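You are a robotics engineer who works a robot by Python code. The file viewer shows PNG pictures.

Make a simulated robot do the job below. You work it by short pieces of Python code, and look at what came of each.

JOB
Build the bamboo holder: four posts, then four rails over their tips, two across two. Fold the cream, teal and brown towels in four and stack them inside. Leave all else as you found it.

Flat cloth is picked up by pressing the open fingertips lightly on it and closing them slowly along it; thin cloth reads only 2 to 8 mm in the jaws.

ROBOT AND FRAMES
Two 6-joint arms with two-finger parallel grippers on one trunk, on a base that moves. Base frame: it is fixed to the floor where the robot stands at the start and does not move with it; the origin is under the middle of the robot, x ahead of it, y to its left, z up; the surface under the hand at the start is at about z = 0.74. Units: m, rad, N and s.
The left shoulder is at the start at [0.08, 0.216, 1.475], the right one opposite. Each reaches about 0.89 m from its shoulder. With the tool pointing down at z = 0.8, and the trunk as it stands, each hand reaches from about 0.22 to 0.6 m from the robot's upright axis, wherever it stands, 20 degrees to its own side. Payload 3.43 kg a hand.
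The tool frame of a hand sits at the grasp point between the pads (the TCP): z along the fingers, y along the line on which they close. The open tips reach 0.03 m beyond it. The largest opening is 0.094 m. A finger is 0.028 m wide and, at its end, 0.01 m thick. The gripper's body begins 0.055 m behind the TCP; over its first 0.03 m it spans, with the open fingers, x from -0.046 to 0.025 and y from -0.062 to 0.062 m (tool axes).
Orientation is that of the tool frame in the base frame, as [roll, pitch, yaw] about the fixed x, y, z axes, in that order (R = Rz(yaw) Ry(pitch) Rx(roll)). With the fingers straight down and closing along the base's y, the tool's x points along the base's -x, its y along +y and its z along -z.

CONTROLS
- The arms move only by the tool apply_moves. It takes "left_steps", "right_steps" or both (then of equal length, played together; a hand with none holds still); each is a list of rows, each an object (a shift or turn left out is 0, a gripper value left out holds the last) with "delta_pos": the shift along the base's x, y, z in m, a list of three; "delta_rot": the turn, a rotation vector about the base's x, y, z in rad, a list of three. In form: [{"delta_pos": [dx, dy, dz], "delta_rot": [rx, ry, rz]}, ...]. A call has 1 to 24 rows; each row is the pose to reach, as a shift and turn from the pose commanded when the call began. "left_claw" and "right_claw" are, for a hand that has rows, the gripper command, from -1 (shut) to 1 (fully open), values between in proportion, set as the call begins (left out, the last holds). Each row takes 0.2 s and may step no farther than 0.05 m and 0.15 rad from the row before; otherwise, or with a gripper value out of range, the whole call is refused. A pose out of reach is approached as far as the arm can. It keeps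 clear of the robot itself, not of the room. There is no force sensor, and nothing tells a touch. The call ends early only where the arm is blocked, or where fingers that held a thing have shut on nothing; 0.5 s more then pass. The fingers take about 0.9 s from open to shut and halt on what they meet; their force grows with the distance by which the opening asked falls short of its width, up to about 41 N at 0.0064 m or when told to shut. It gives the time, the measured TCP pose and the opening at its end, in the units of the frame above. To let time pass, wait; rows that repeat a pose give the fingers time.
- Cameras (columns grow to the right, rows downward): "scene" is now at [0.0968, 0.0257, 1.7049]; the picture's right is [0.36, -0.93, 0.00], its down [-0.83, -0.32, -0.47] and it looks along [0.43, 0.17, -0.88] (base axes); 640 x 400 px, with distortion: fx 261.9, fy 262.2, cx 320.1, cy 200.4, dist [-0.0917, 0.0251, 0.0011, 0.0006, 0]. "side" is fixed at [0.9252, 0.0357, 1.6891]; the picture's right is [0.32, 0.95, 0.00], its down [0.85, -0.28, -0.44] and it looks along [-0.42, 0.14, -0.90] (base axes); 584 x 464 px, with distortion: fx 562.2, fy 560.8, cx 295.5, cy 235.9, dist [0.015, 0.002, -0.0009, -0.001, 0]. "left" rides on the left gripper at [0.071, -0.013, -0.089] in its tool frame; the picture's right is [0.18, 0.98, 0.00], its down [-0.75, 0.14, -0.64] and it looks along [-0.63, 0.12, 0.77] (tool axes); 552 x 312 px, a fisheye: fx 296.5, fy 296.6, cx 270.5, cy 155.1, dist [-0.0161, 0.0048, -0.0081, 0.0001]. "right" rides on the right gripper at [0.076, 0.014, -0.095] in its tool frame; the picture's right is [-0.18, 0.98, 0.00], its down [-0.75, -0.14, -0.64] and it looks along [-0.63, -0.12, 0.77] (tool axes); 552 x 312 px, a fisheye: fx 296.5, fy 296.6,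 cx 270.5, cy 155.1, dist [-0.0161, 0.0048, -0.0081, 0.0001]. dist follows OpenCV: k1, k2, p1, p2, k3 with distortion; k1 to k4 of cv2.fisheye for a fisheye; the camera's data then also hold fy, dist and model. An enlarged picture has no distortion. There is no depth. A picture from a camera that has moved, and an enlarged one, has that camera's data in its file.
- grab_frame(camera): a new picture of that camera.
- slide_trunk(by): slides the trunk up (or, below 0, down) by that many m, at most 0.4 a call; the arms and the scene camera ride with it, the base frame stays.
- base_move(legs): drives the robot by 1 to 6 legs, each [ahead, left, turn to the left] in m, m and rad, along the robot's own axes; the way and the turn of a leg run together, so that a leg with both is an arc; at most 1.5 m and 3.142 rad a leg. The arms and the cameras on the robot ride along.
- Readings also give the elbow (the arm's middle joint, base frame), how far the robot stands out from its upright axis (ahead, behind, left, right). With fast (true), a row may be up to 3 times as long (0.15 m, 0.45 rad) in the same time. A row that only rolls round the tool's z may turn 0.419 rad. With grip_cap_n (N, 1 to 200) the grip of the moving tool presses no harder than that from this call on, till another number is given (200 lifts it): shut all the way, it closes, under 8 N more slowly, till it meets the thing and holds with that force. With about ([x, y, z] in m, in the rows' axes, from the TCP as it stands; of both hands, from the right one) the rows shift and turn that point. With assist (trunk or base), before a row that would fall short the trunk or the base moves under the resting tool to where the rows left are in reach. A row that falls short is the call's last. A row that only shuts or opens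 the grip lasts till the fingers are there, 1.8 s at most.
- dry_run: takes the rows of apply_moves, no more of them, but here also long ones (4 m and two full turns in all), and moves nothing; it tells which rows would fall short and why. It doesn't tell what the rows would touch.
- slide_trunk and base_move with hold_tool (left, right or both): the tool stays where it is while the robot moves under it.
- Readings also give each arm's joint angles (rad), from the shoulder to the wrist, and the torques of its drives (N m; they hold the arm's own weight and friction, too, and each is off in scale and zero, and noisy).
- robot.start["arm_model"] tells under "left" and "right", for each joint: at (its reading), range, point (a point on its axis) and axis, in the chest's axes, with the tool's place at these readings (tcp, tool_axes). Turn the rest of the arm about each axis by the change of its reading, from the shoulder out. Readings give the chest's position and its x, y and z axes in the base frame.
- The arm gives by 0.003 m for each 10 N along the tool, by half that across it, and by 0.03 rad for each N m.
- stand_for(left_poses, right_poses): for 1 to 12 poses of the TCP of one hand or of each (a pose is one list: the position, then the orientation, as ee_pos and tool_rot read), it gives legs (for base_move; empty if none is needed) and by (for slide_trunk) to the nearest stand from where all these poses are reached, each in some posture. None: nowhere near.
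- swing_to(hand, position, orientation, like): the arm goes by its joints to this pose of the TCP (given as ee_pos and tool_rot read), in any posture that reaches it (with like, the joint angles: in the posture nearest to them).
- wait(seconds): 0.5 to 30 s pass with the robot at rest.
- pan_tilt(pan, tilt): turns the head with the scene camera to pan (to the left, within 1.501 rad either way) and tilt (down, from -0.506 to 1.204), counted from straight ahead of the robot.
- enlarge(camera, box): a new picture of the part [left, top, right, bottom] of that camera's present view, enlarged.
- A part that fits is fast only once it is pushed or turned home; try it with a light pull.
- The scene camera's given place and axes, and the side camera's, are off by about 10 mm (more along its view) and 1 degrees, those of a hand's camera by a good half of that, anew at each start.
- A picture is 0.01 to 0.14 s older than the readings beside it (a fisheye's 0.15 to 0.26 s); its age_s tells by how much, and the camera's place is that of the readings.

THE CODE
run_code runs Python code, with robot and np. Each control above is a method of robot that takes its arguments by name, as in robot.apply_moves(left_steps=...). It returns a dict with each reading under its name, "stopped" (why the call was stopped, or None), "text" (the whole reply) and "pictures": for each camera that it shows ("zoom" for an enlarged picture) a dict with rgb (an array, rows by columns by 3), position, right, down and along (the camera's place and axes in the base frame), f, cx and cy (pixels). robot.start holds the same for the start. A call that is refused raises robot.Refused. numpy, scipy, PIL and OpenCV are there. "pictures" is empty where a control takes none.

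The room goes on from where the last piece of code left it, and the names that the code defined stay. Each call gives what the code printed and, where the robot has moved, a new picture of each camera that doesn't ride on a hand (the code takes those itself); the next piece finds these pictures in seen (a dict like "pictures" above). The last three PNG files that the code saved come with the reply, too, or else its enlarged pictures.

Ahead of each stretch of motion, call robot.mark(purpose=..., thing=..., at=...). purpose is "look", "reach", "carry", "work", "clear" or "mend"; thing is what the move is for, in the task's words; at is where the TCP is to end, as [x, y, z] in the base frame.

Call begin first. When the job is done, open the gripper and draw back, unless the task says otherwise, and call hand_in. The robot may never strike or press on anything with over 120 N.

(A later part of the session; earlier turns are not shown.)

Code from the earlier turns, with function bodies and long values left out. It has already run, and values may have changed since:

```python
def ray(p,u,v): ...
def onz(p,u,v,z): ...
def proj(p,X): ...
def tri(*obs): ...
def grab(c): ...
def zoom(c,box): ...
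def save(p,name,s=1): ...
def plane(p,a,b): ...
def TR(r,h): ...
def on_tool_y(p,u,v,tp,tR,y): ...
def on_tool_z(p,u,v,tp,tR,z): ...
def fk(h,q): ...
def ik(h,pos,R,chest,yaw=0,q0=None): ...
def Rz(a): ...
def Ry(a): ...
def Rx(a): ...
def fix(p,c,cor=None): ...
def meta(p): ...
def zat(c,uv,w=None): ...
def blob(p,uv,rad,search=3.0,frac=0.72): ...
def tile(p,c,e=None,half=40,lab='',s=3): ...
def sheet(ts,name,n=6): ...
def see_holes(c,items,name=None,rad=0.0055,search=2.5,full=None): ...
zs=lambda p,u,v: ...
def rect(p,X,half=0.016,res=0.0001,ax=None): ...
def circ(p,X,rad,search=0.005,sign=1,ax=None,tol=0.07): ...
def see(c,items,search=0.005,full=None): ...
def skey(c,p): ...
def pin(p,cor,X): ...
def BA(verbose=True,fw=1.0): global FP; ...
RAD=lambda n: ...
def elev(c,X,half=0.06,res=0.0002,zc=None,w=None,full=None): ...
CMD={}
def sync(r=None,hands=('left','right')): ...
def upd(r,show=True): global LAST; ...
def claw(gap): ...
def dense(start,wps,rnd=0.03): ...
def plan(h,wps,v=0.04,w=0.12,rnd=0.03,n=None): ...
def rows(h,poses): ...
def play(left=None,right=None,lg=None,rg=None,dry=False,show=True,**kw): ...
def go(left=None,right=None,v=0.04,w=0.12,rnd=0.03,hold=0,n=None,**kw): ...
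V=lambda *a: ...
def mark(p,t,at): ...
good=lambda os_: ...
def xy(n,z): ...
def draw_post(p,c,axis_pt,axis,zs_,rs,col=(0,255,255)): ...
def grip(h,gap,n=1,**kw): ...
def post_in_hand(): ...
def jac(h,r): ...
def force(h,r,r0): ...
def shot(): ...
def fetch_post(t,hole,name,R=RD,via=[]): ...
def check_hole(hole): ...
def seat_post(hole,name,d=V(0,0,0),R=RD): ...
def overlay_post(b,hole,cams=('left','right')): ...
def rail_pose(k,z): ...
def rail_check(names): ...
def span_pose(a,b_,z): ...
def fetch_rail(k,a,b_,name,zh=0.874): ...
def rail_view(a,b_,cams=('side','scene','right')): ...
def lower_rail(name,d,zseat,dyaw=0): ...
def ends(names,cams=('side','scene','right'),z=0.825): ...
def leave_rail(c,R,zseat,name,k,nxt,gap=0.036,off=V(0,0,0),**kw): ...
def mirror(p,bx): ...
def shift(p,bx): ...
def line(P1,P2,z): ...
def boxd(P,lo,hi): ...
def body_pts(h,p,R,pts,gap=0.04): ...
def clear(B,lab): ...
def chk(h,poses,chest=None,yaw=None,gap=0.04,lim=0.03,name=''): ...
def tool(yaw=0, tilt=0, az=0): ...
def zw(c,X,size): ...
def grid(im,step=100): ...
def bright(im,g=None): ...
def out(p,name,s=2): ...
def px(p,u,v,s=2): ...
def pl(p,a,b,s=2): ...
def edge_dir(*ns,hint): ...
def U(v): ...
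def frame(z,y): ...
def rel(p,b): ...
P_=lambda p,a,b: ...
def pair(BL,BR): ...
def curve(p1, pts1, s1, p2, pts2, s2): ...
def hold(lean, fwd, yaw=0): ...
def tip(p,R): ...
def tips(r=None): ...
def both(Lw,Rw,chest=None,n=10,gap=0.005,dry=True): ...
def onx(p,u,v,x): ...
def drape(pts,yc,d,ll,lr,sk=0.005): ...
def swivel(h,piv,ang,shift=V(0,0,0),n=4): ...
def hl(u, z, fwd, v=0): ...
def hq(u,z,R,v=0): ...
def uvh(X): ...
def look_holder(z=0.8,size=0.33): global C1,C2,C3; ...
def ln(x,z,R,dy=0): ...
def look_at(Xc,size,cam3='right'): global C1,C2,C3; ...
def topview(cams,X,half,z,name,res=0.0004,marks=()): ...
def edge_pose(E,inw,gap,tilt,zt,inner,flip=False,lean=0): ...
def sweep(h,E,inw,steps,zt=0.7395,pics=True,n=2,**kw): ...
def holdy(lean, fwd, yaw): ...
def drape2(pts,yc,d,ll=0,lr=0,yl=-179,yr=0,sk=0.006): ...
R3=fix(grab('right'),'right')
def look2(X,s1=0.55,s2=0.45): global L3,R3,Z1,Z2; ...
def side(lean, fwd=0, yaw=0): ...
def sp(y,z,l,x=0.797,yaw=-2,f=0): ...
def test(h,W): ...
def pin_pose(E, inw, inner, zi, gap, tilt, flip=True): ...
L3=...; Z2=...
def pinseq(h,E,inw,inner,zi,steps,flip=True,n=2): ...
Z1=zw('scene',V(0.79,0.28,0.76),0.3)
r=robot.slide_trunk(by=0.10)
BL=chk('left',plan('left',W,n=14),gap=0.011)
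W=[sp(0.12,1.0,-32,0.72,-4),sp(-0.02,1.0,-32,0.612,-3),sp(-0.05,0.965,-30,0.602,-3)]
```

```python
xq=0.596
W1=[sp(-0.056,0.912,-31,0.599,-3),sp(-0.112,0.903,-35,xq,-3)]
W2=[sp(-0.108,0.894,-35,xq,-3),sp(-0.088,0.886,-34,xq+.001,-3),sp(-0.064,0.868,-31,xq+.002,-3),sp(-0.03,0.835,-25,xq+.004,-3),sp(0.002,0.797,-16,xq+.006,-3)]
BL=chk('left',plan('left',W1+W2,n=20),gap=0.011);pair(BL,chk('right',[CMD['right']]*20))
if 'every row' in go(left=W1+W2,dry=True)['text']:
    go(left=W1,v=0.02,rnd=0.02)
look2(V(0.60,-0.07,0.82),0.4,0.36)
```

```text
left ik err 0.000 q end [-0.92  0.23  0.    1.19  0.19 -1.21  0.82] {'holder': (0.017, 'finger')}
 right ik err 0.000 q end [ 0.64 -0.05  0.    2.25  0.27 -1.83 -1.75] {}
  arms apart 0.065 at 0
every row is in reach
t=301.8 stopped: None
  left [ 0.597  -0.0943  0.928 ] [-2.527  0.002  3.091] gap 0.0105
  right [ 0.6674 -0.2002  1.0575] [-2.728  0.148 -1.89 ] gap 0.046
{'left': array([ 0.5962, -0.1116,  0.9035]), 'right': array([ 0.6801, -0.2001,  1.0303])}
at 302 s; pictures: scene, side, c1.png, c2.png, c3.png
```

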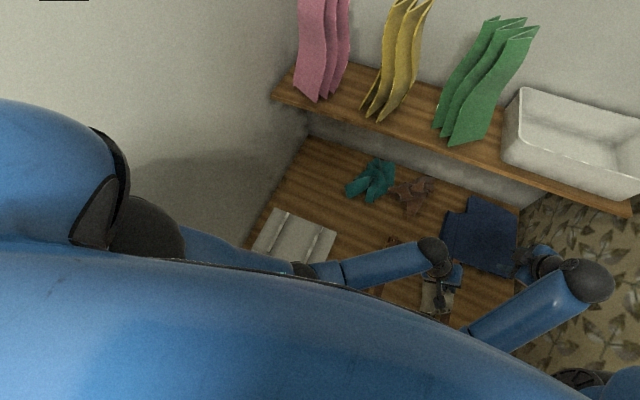

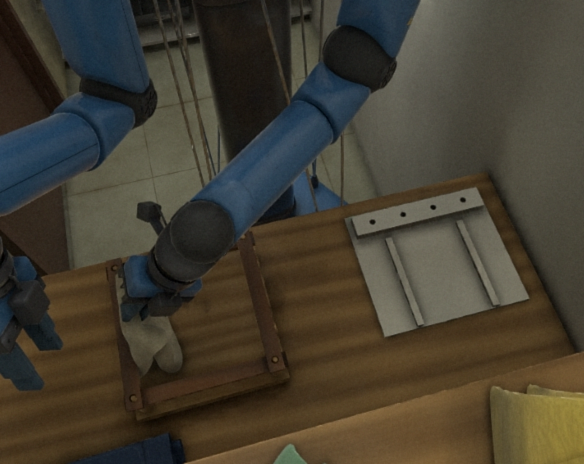

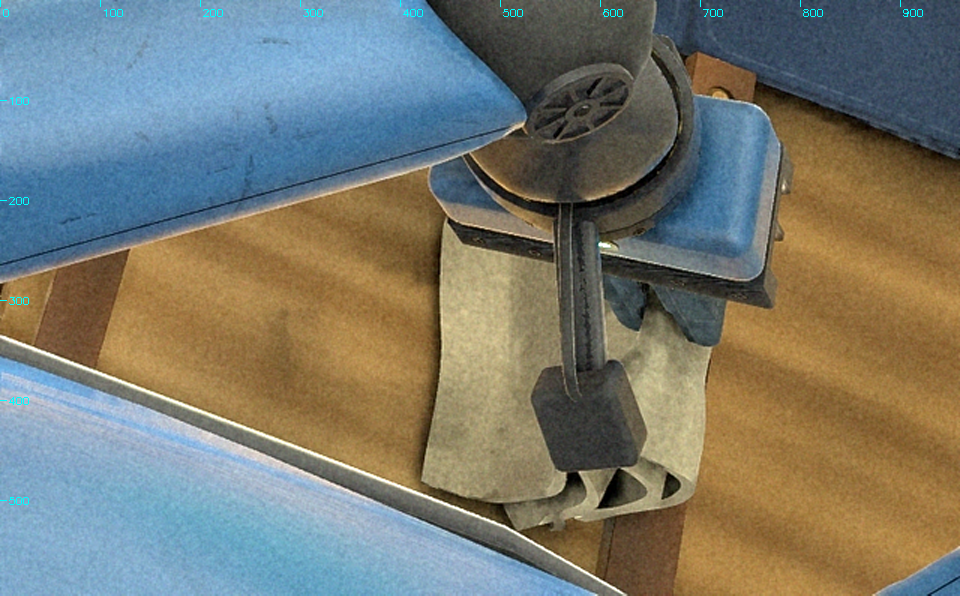

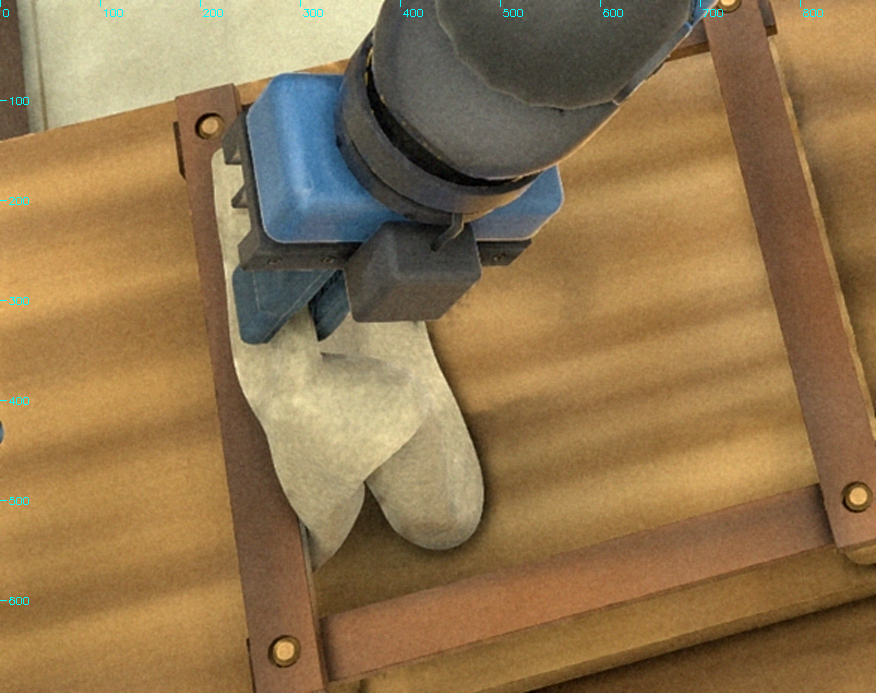

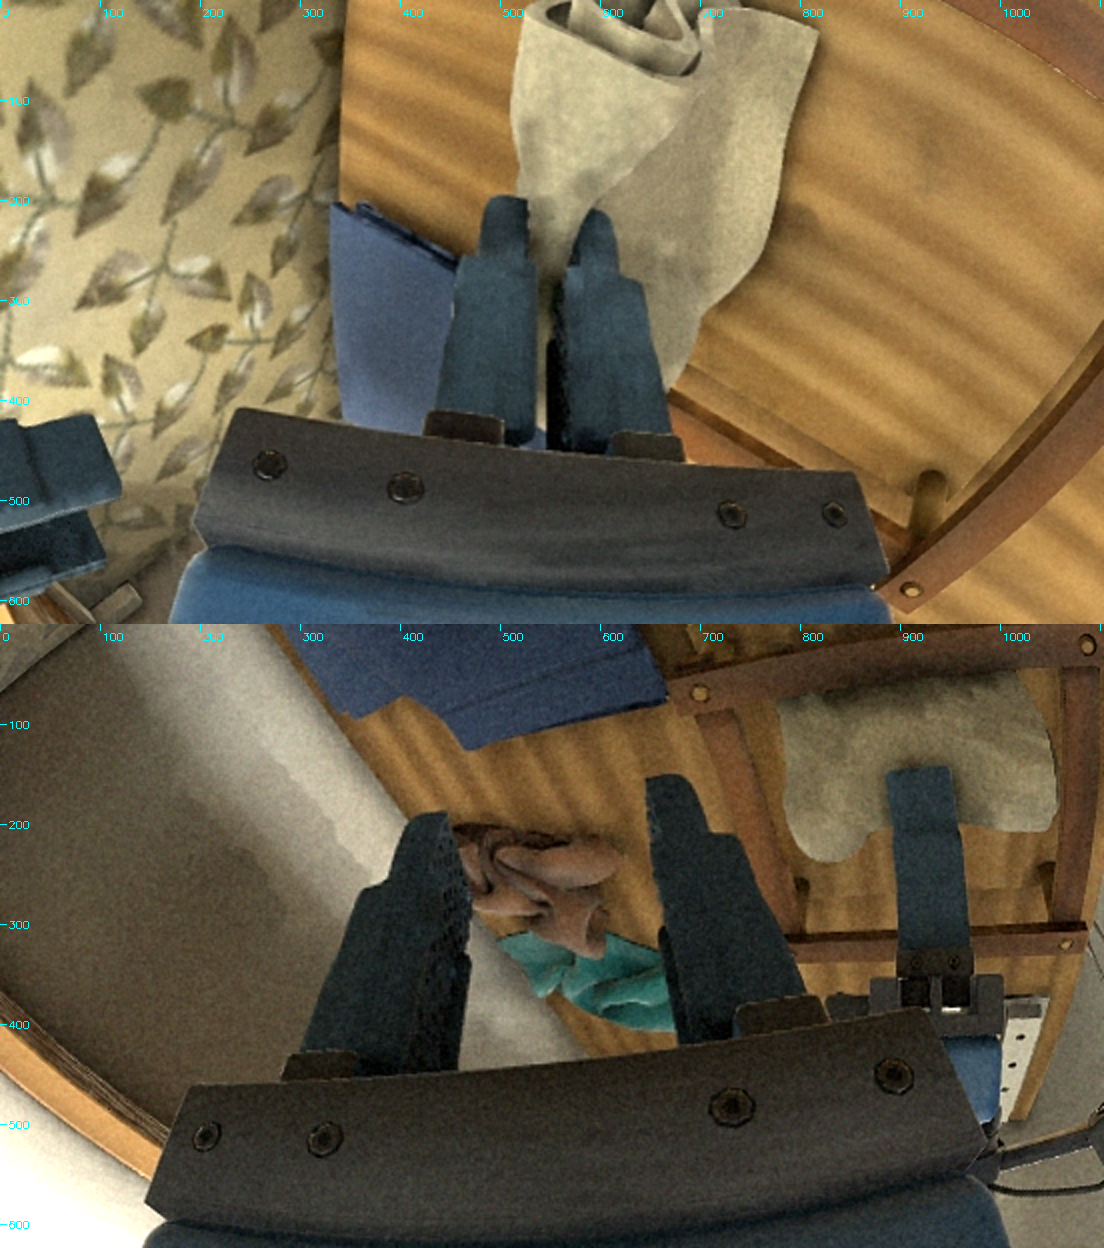

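```python
print('n1',tri(px(Z1,423,483,1.5),px(L3,818,31)),'n2',onz(*px(Z1,517,530,1.5),0.768),onz(*px(Z1,557,529,1.5),0.775))
print('far12',onz(*px(Z2,450,548,1.5),0.77),onz(*px(Z2,483,490,1.5),0.77),onz(*px(Z2,428,325,1.5),0.77))
z=zw('scene',V(0.55,-0.09,0.81),0.22);out(z,'c1.png',1.5)
```

```text
n1 (array([ 0.5317, -0.0793,  0.7746]), [0.0002, 0.0002]) n2 [ 0.5282 -0.1201  0.768 ] [ 0.5327 -0.1325  0.775 ]
far12 [ 0.6649 -0.0905  0.77  ] [ 0.6461 -0.0724  0.77  ] [ 0.5703 -0.0782  0.77  ]
at 302 s; pictures: c1.png
```

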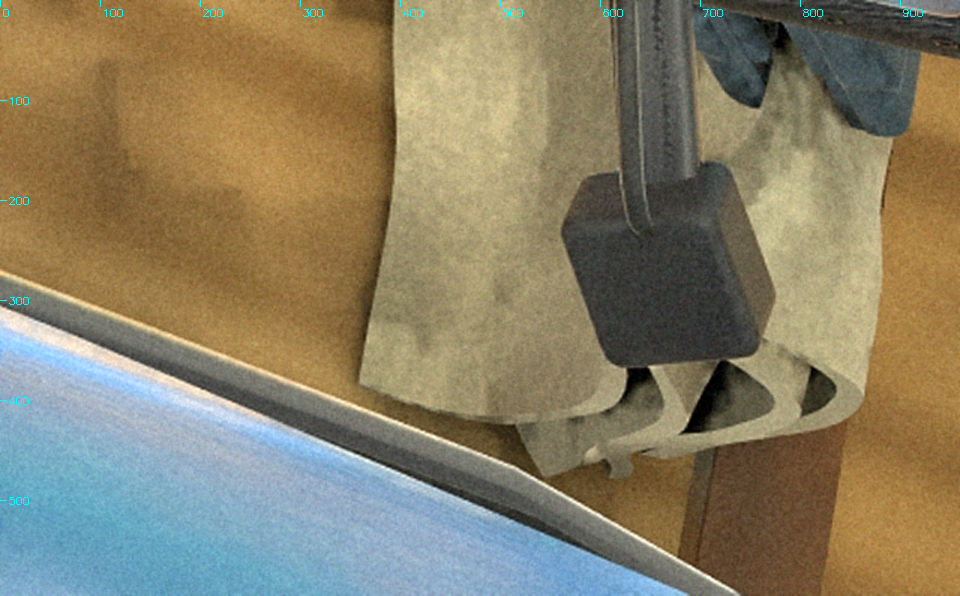

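```python
W1=[sp(-0.124,0.924,-38,xq,-3)]
if 'every row' in go(left=W1,dry=True)['text']:
    go(left=W1,n=3,hold=1)
look2(V(0.57,-0.09,0.82),0.28,0.36)
```

```text
every row is in reach
t=303.2 stopped: None
  left [ 0.597  -0.1051  0.9485] [-2.478  0.     3.087] gap 0.0105
  right [ 0.6673 -0.2002  1.0576] [-2.728  0.148 -1.89 ] gap 0.046
{'left': array([ 0.596 , -0.1236,  0.9249]), 'right': array([ 0.68  , -0.2001,  1.0304])}
at 304 s; pictures: scene, side, c1.png, c2.png, c3.png
```

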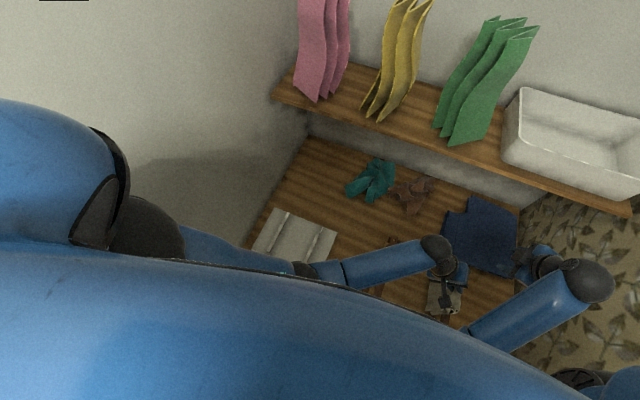

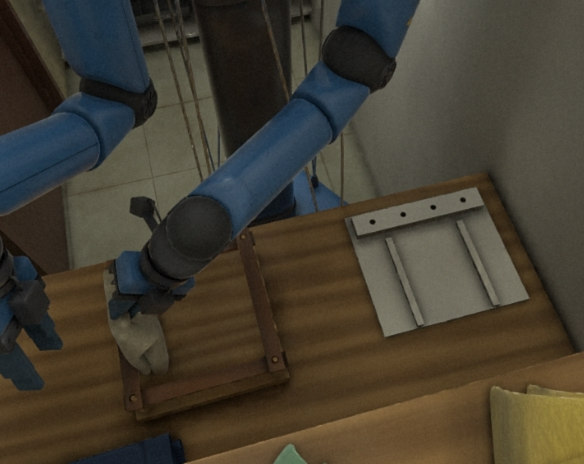

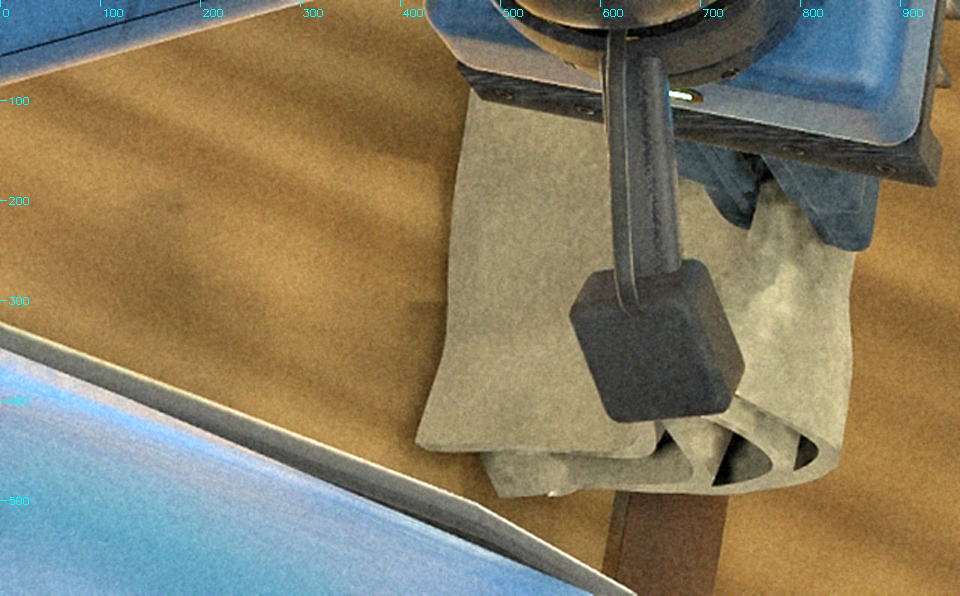

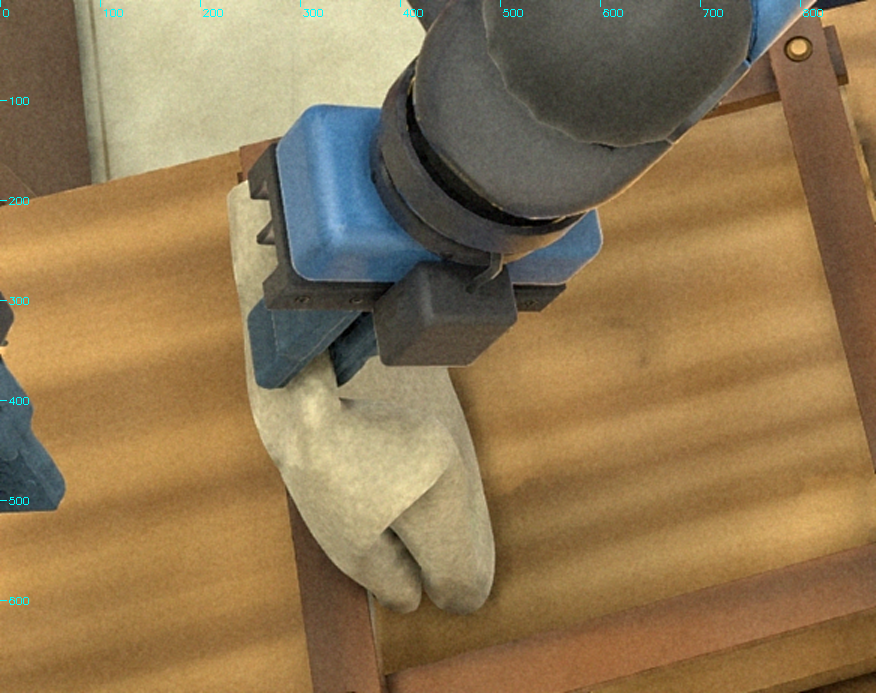

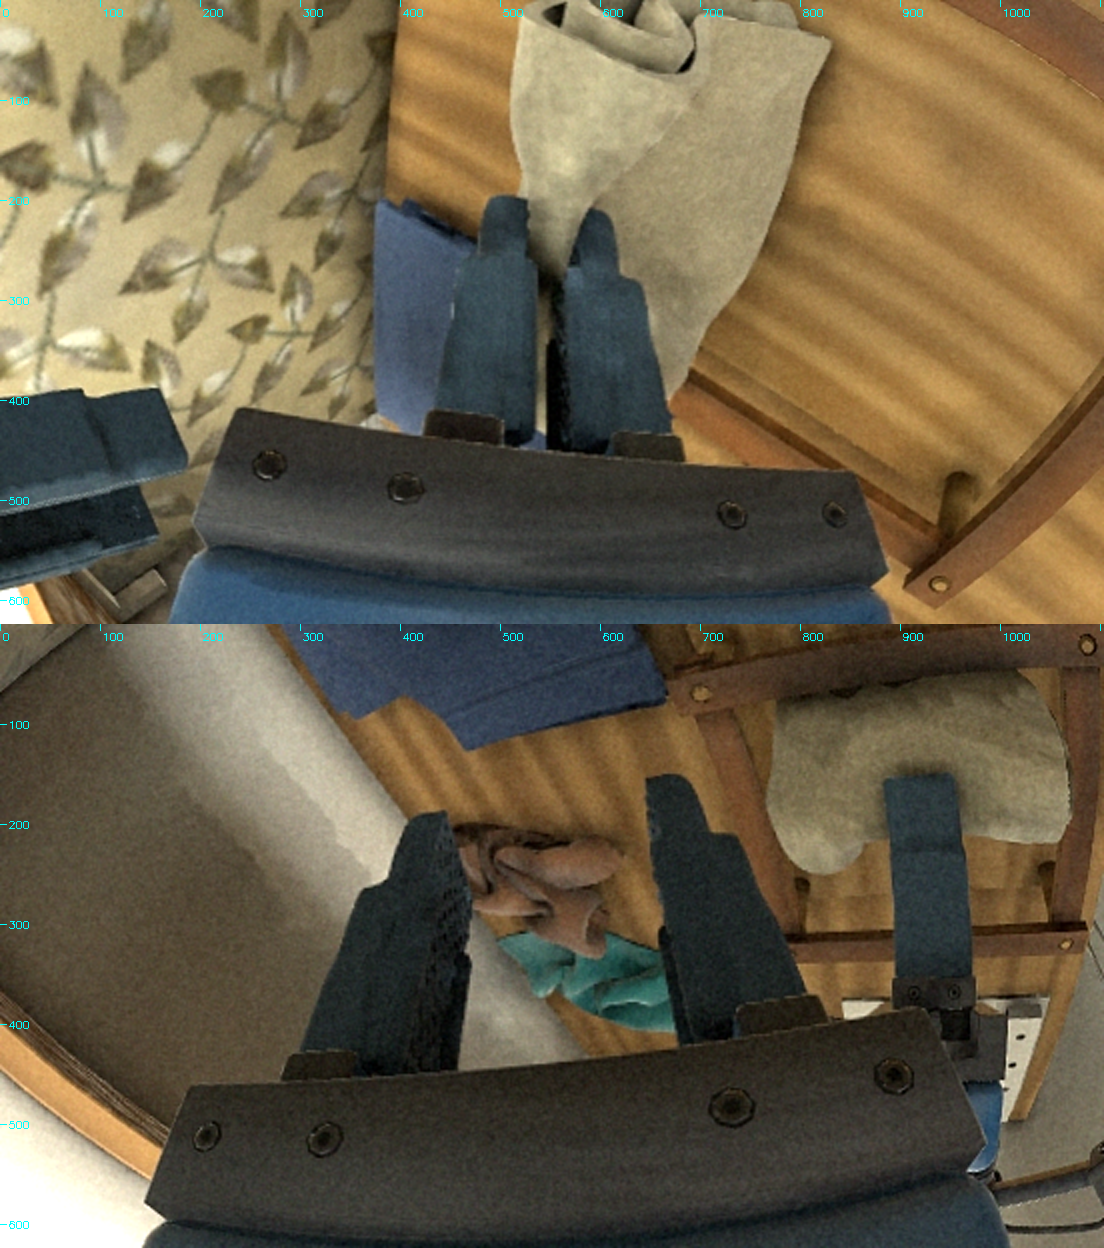

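```python
n1=tri(px(Z1,416,442,1.5),px(L3,831,38));print('n1',n1)
print('n2',tri(px(Z1,500,497,1.5),px(L3,787,3)))
for q in [(803,110),(785,190),(765,245)]: print(onz(*px(L3,*q),n1[0][2]))
print(curve(L3,[(803,110),(785,190),(765,245)],2,Z1,[(416,442),(440,360),(450,230),(470,90)],1.5))
```

```text
n1 (array([ 0.5337, -0.0915,  0.7869]), [0.0011, 0.0011])
n2 (array([ 0.5244, -0.1086,  0.8058]), [0.0007, 0.0007])
[ 0.5668 -0.0946  0.7869]
[ 0.6042 -0.0907  0.7869]
[ 0.6335 -0.0904  0.7869]
   (803, 110) [ 0.5687 -0.096   0.7791] [0.0001, 0.0001] [442. 328.]
   (785, 190) [ 0.6031 -0.0902  0.7899] [0.0001, 0.0001] [455. 197.]
   (765, 245) [ 0.6327 -0.0902  0.7886] [0.0001, 0.0001] [469.  97.]
[[ 0.5687 -0.096   0.7791]
 [ 0.6031 -0.0902  0.7899]
 [ 0.6327 -0.0902  0.7886]]
at 304 s; pictures: none, as the robot has not moved
```

```python
W2=[sp(-0.098,0.906,-36,xq,-3),sp(-0.072,0.900,-34,xq+.001,-3),sp(-0.05,0.889,-31,xq+.002,-3),sp(-0.028,0.862,-27,xq+.003,-3)]
if 'every row' in go(left=W2,dry=True)['text']:
    go(left=W2,v=0.016,rnd=0.01)
look2(V(0.59,-0.06,0.80),0.3,0.3)
```

```text
every row is in reach
t=305.8 stopped: None
  left [ 0.6003 -0.0146  0.8894] [-2.669 -0.002  3.086] gap 0.0104
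  right [ 0.6675 -0.2002  1.0575] [-2.728  0.148 -1.89 ] gap 0.046
{'left': array([ 0.5995, -0.0282,  0.8627]), 'right': array([ 0.6802, -0.2001,  1.0303])}
at 306 s; pictures: scene, side, c1.png, c2.png, c3.png
```

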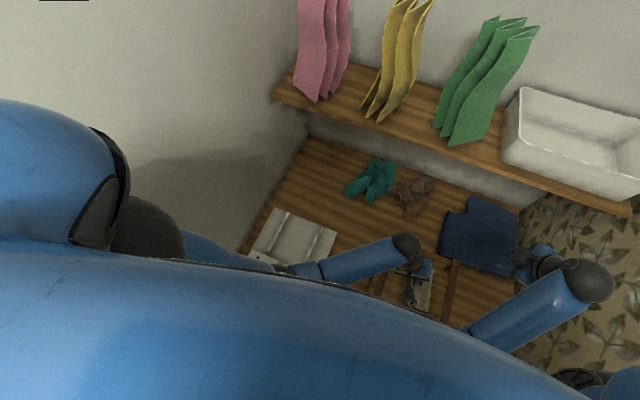

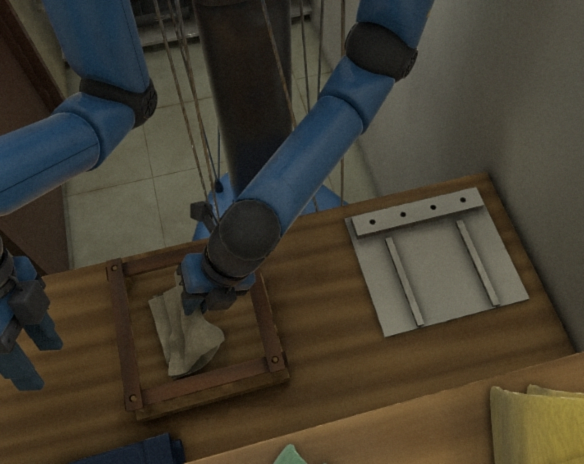

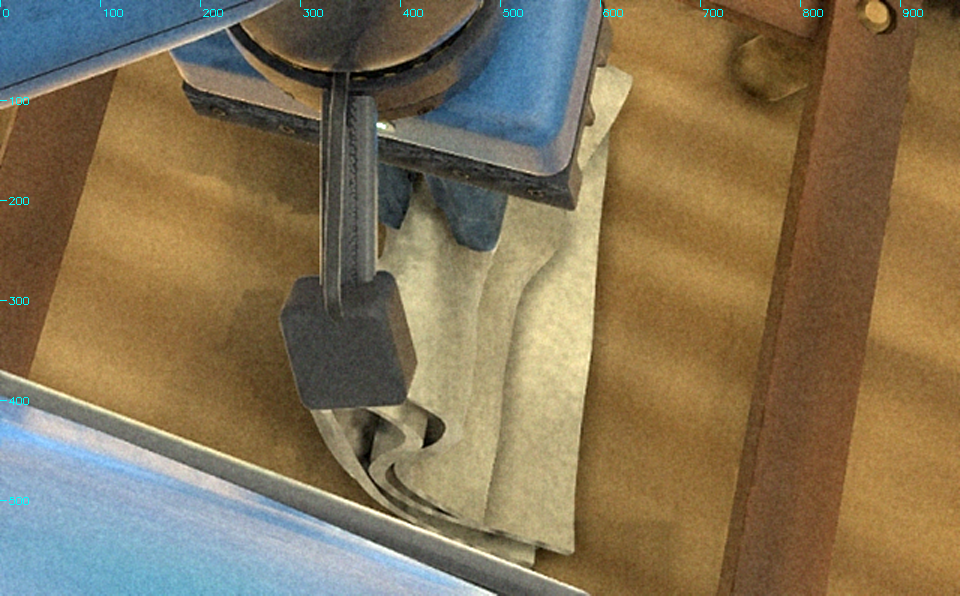

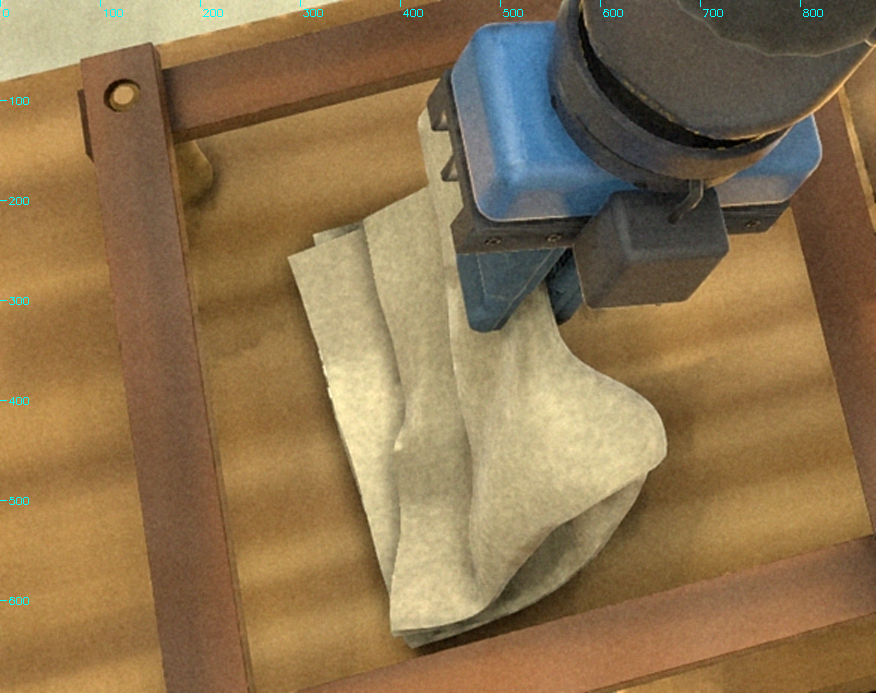

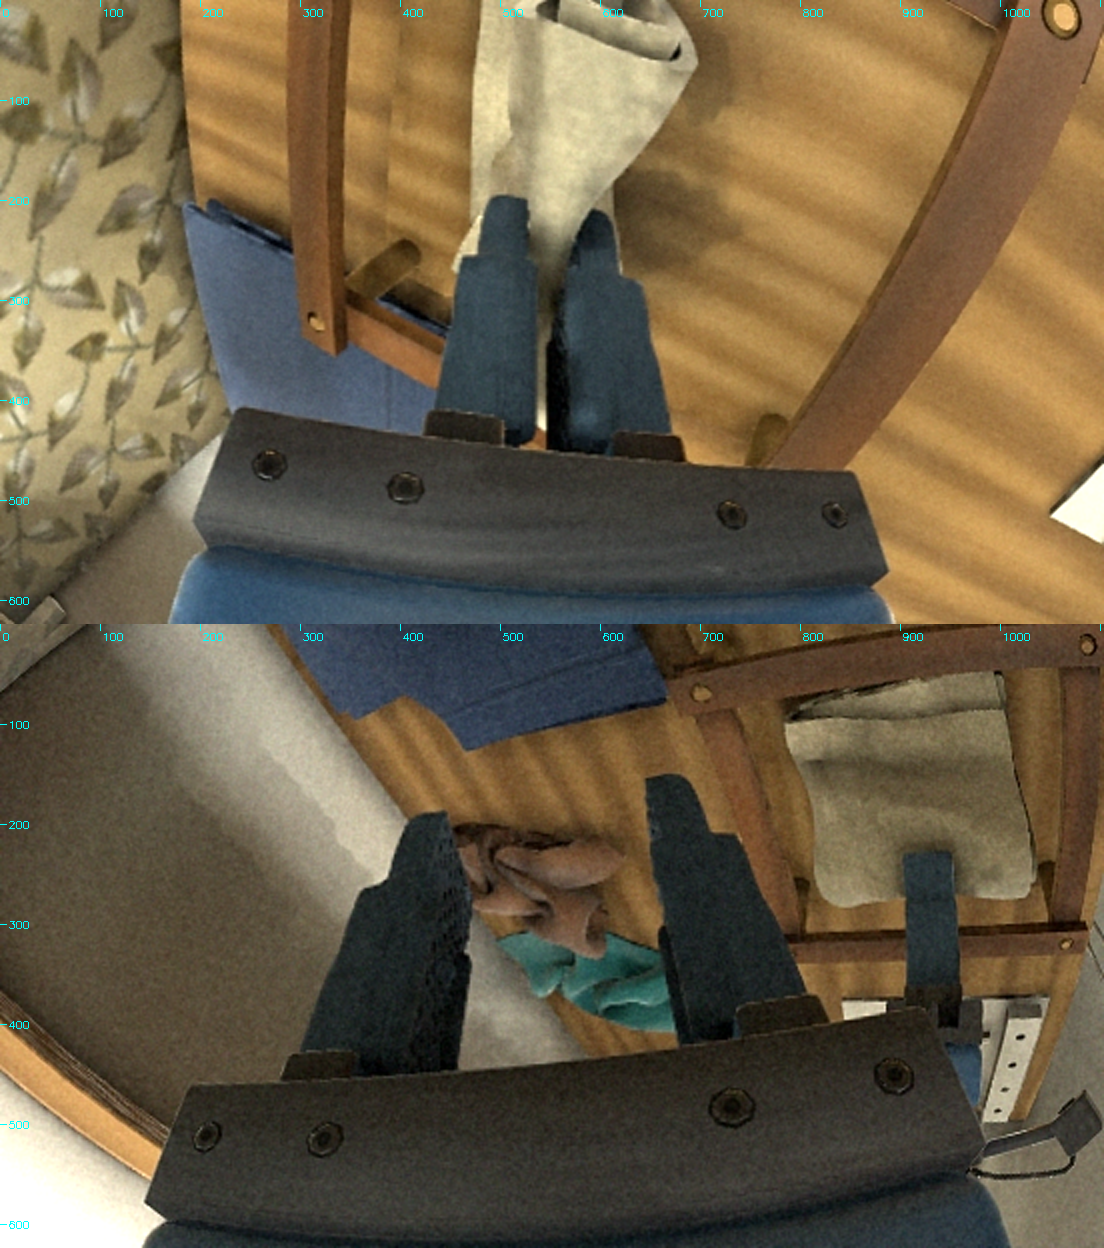

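```python
print('n3',tri(px(Z1,573,553,1.5),px(Z2,289,257,1.5)),'n2',onz(*px(Z2,314,234,1.5),0.772),'far',onz(*px(Z2,392,632,1.5),0.785),onz(*px(Z2,412,647,1.5),0.77),'n4',onz(*px(Z2,363,220,1.5),0.78))
for y,l in ((0.02,-10),(0.025,-6),(0.03,-2),(0.035,3)):
    chk('left',[sp(y,0.787,l,0.602,-3)],gap=0.024,lim=0.05)
```

```text
n3 (array([ 0.5347, -0.1043,  0.7828]), [0.0009, 0.0009]) n2 [ 0.5249 -0.0951  0.772 ] far [ 0.6719 -0.0978  0.785 ] [ 0.6746 -0.0949  0.77  ] n4 [ 0.5287 -0.0768  0.78  ]
 left ik err 0.000 q end [-0.93  0.25  0.    1.15  0.12 -1.27  0.85] {'holder': (-0.001, 'finger')}
 left ik err 0.000 q end [-0.94  0.28  0.    1.12  0.07 -1.32  0.88] {'holder': (0.001, 'finger')}
 left ik err 0.000 q end [-0.96  0.31  0.    1.08  0.02 -1.36  0.91] {'holder': (0.002, 'finger')}
 left ik err 0.000 q end [-0.98  0.35  0.    1.02 -0.03 -1.41  0.94] {'holder': (-0.0, 'finger')}
at 306 s; pictures: none, as the robot has not moved
```

```python
W3=[sp(0.0,0.828,-18,0.601,-3),sp(0.018,0.795,-8,0.602,-3)]
Wu=[sp(0.016,0.85,-8,0.602,-3),sp(0.04,0.91,-10,0.63,-3)]
chk('left',plan('left',W3+Wu,n=16),gap=0.022)
if 'every row' in go(left=W3+Wu,dry=True)['text']:
    go(left=W3,v=0.018,rnd=0.01,show=False)
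    mark('clear','cream towel',Wu[-1][0])
    play(left=[CMD['left']]*2,lg=0.022,show=False)
    go(left=Wu,v=0.022)
look2(V(0.60,-0.03,0.79),0.32,0.3)
```

```text
left ik err 0.000 q end [-0.85  0.23  0.    1.57  0.12 -1.67  0.82] {'holder': (0.013, 'finger')}
every row is in reach
t=310.5 stopped: None
  left [0.63   0.0456 0.9404] [-2.962  0.002  3.086] gap 0.0218
  right [ 0.6673 -0.2002  1.0576] [-2.728  0.148 -1.89 ] gap 0.046
{'left': array([0.6298, 0.0402, 0.9109]), 'right': array([ 0.68  , -0.2001,  1.0304])}
at 310 s; pictures: scene, side, c1.png, c2.png, c3.png
```

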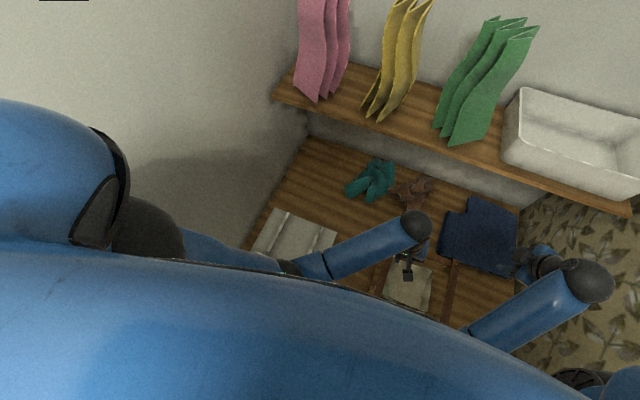

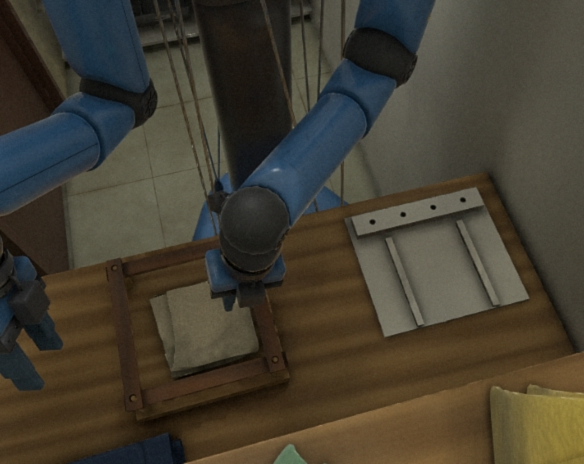

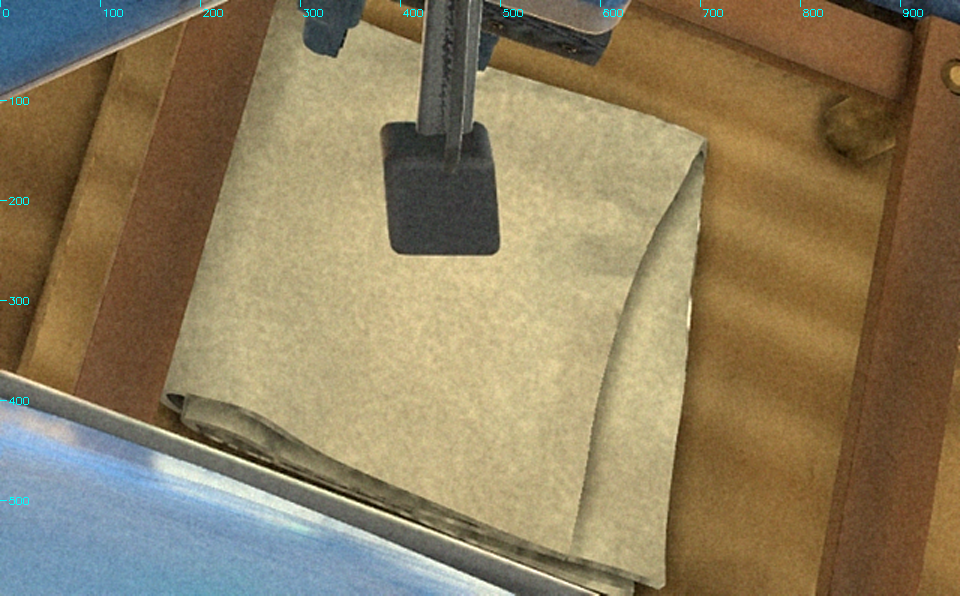

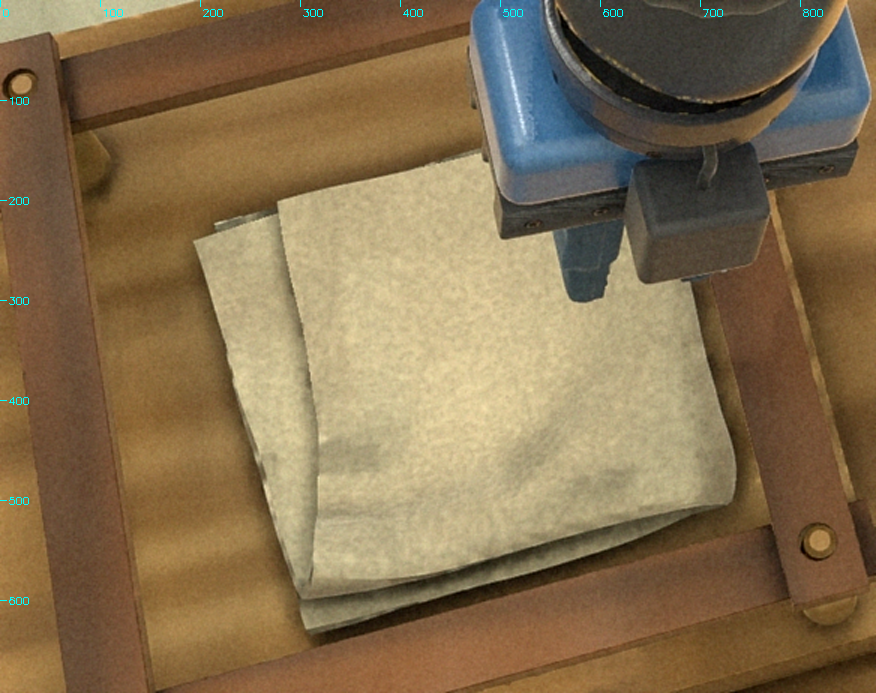

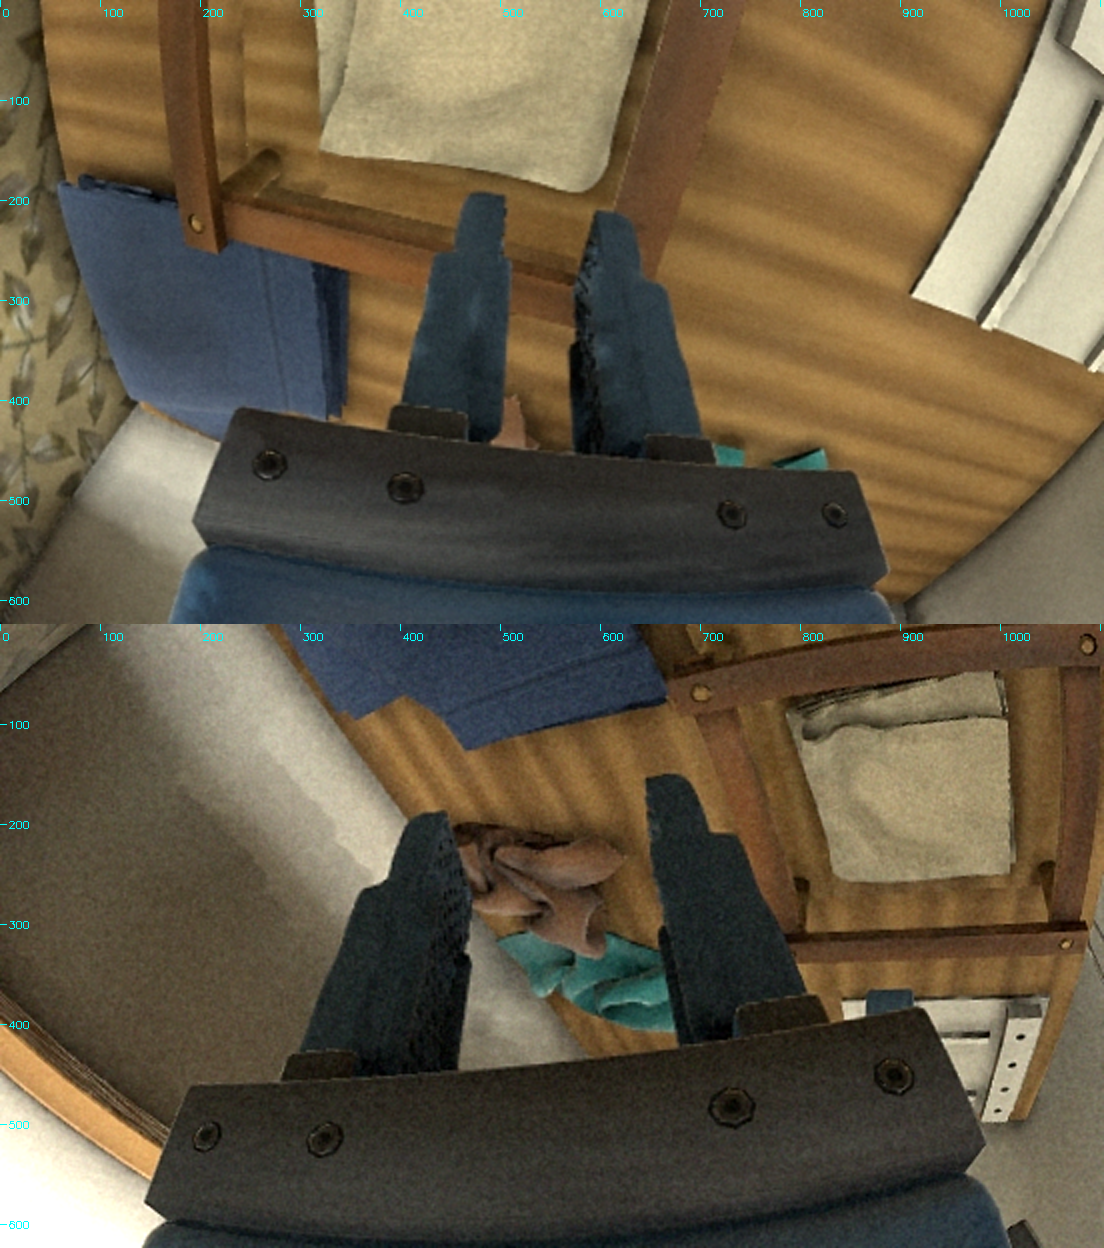

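```python
print('cream',tri(px(Z1,665,586,1.5),px(Z2,194,241,1.5)),tri(px(Z1,574,555,1.5),px(Z2,278,201,1.5)),onz(*px(Z2,735,470,1.5),0.78),onz(*px(Z1,165,398,1.5),0.78))
S1=zw('scene',V(0.98,0.22,0.76),0.36);out(S1,'c1.png',2)
S3=zw('right',V(0.98,0.18,0.76),0.34);out(S3,'c3.png',2)
S2=zw('side',V(0.92,0.2,0.76),0.34);out(S2,'c2.png',1)
```

```text
cream (array([ 0.5348, -0.1011,  0.786 ]), [0.0009, 0.0009]) (array([ 0.5327, -0.0703,  0.7938]), [0.0014, 0.0014]) [0.6682 0.0525 0.78  ] [0.5372 0.0541 0.78  ]
at 310 s; pictures: c1.png, c3.png, c2.png
```

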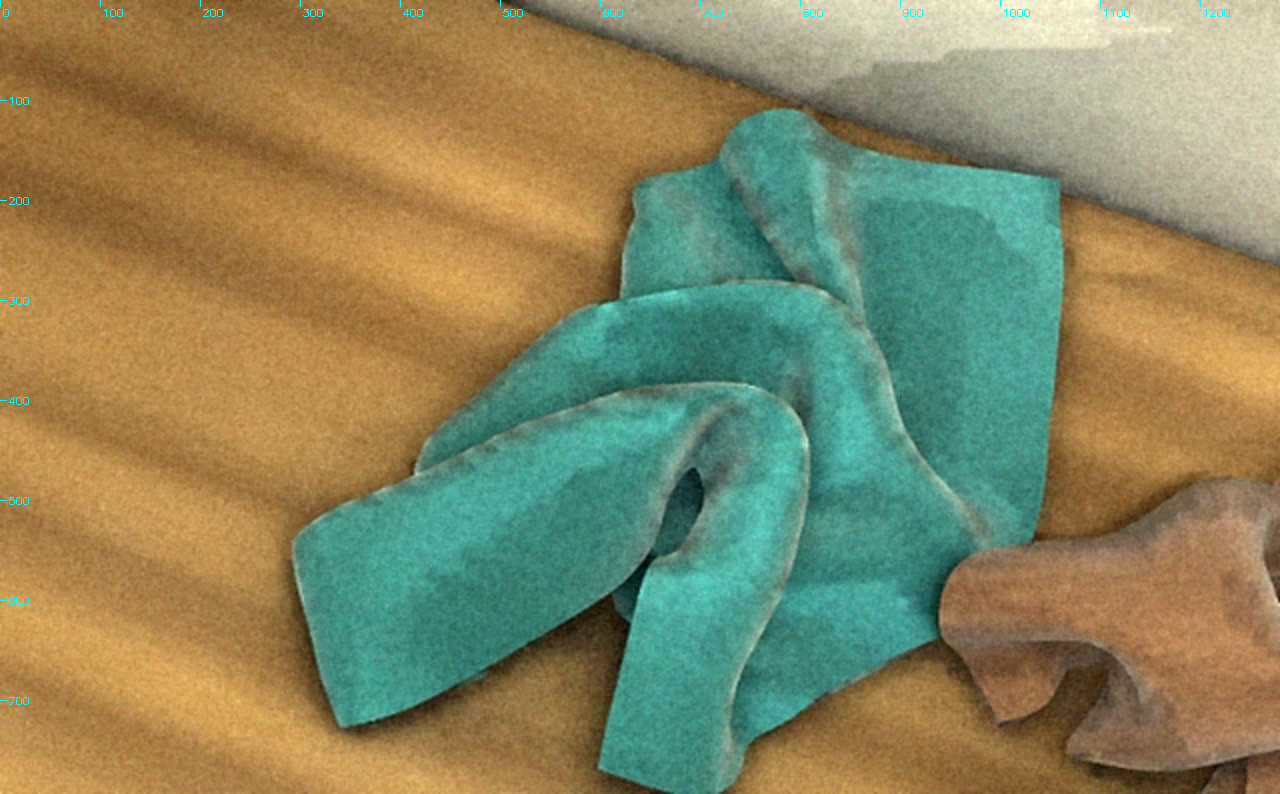

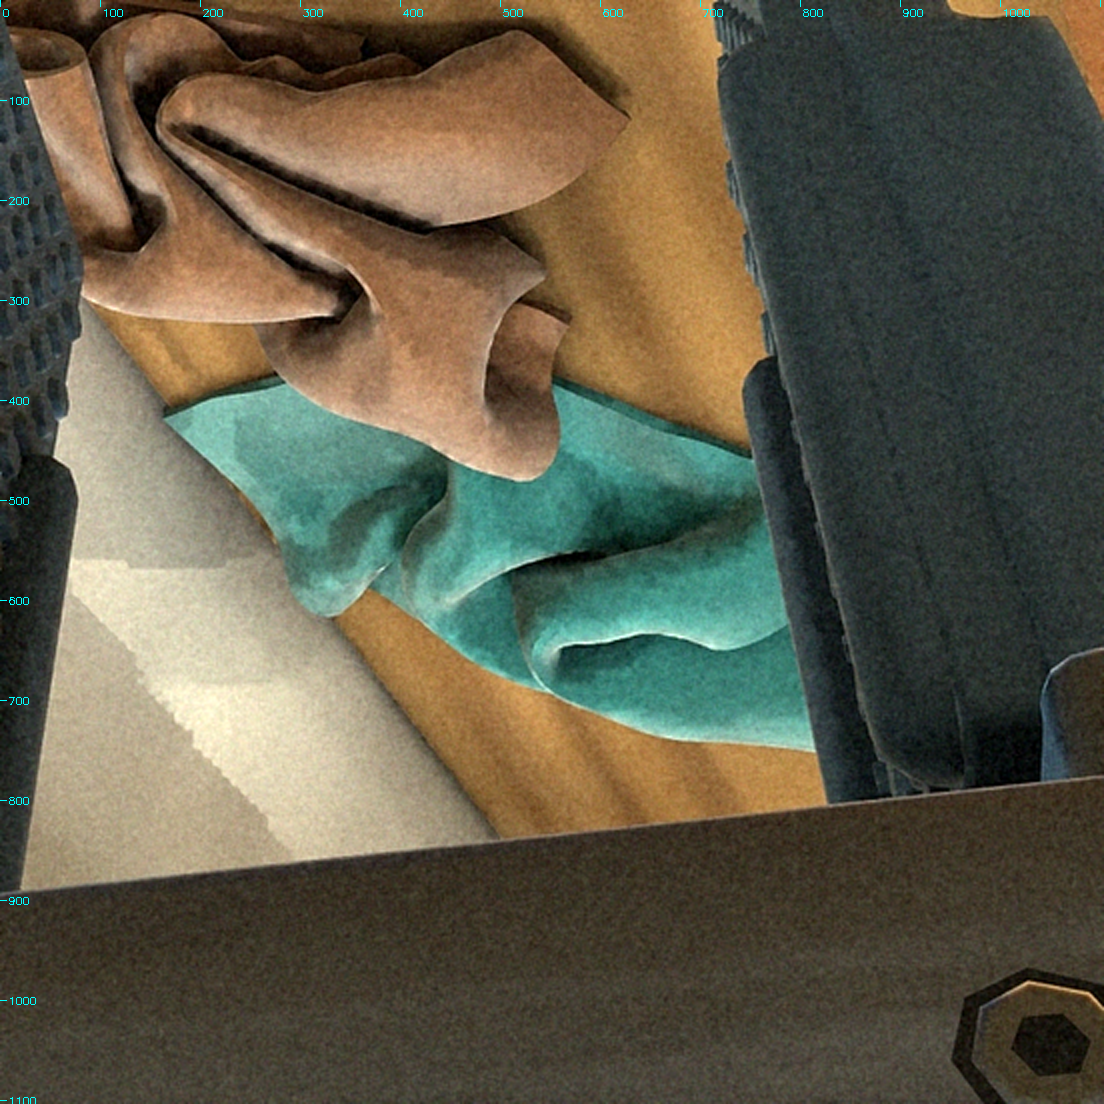

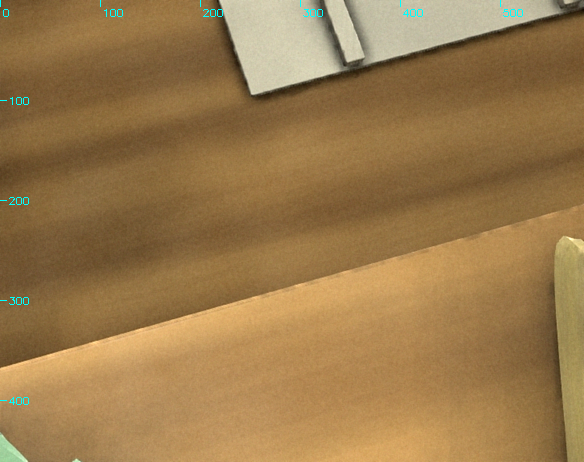

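```python
S1=zw('scene',V(0.93,0.23,0.76),0.26);out(S1,'c1.png',2)
```

```text
at 310 s; pictures: c1.png
```

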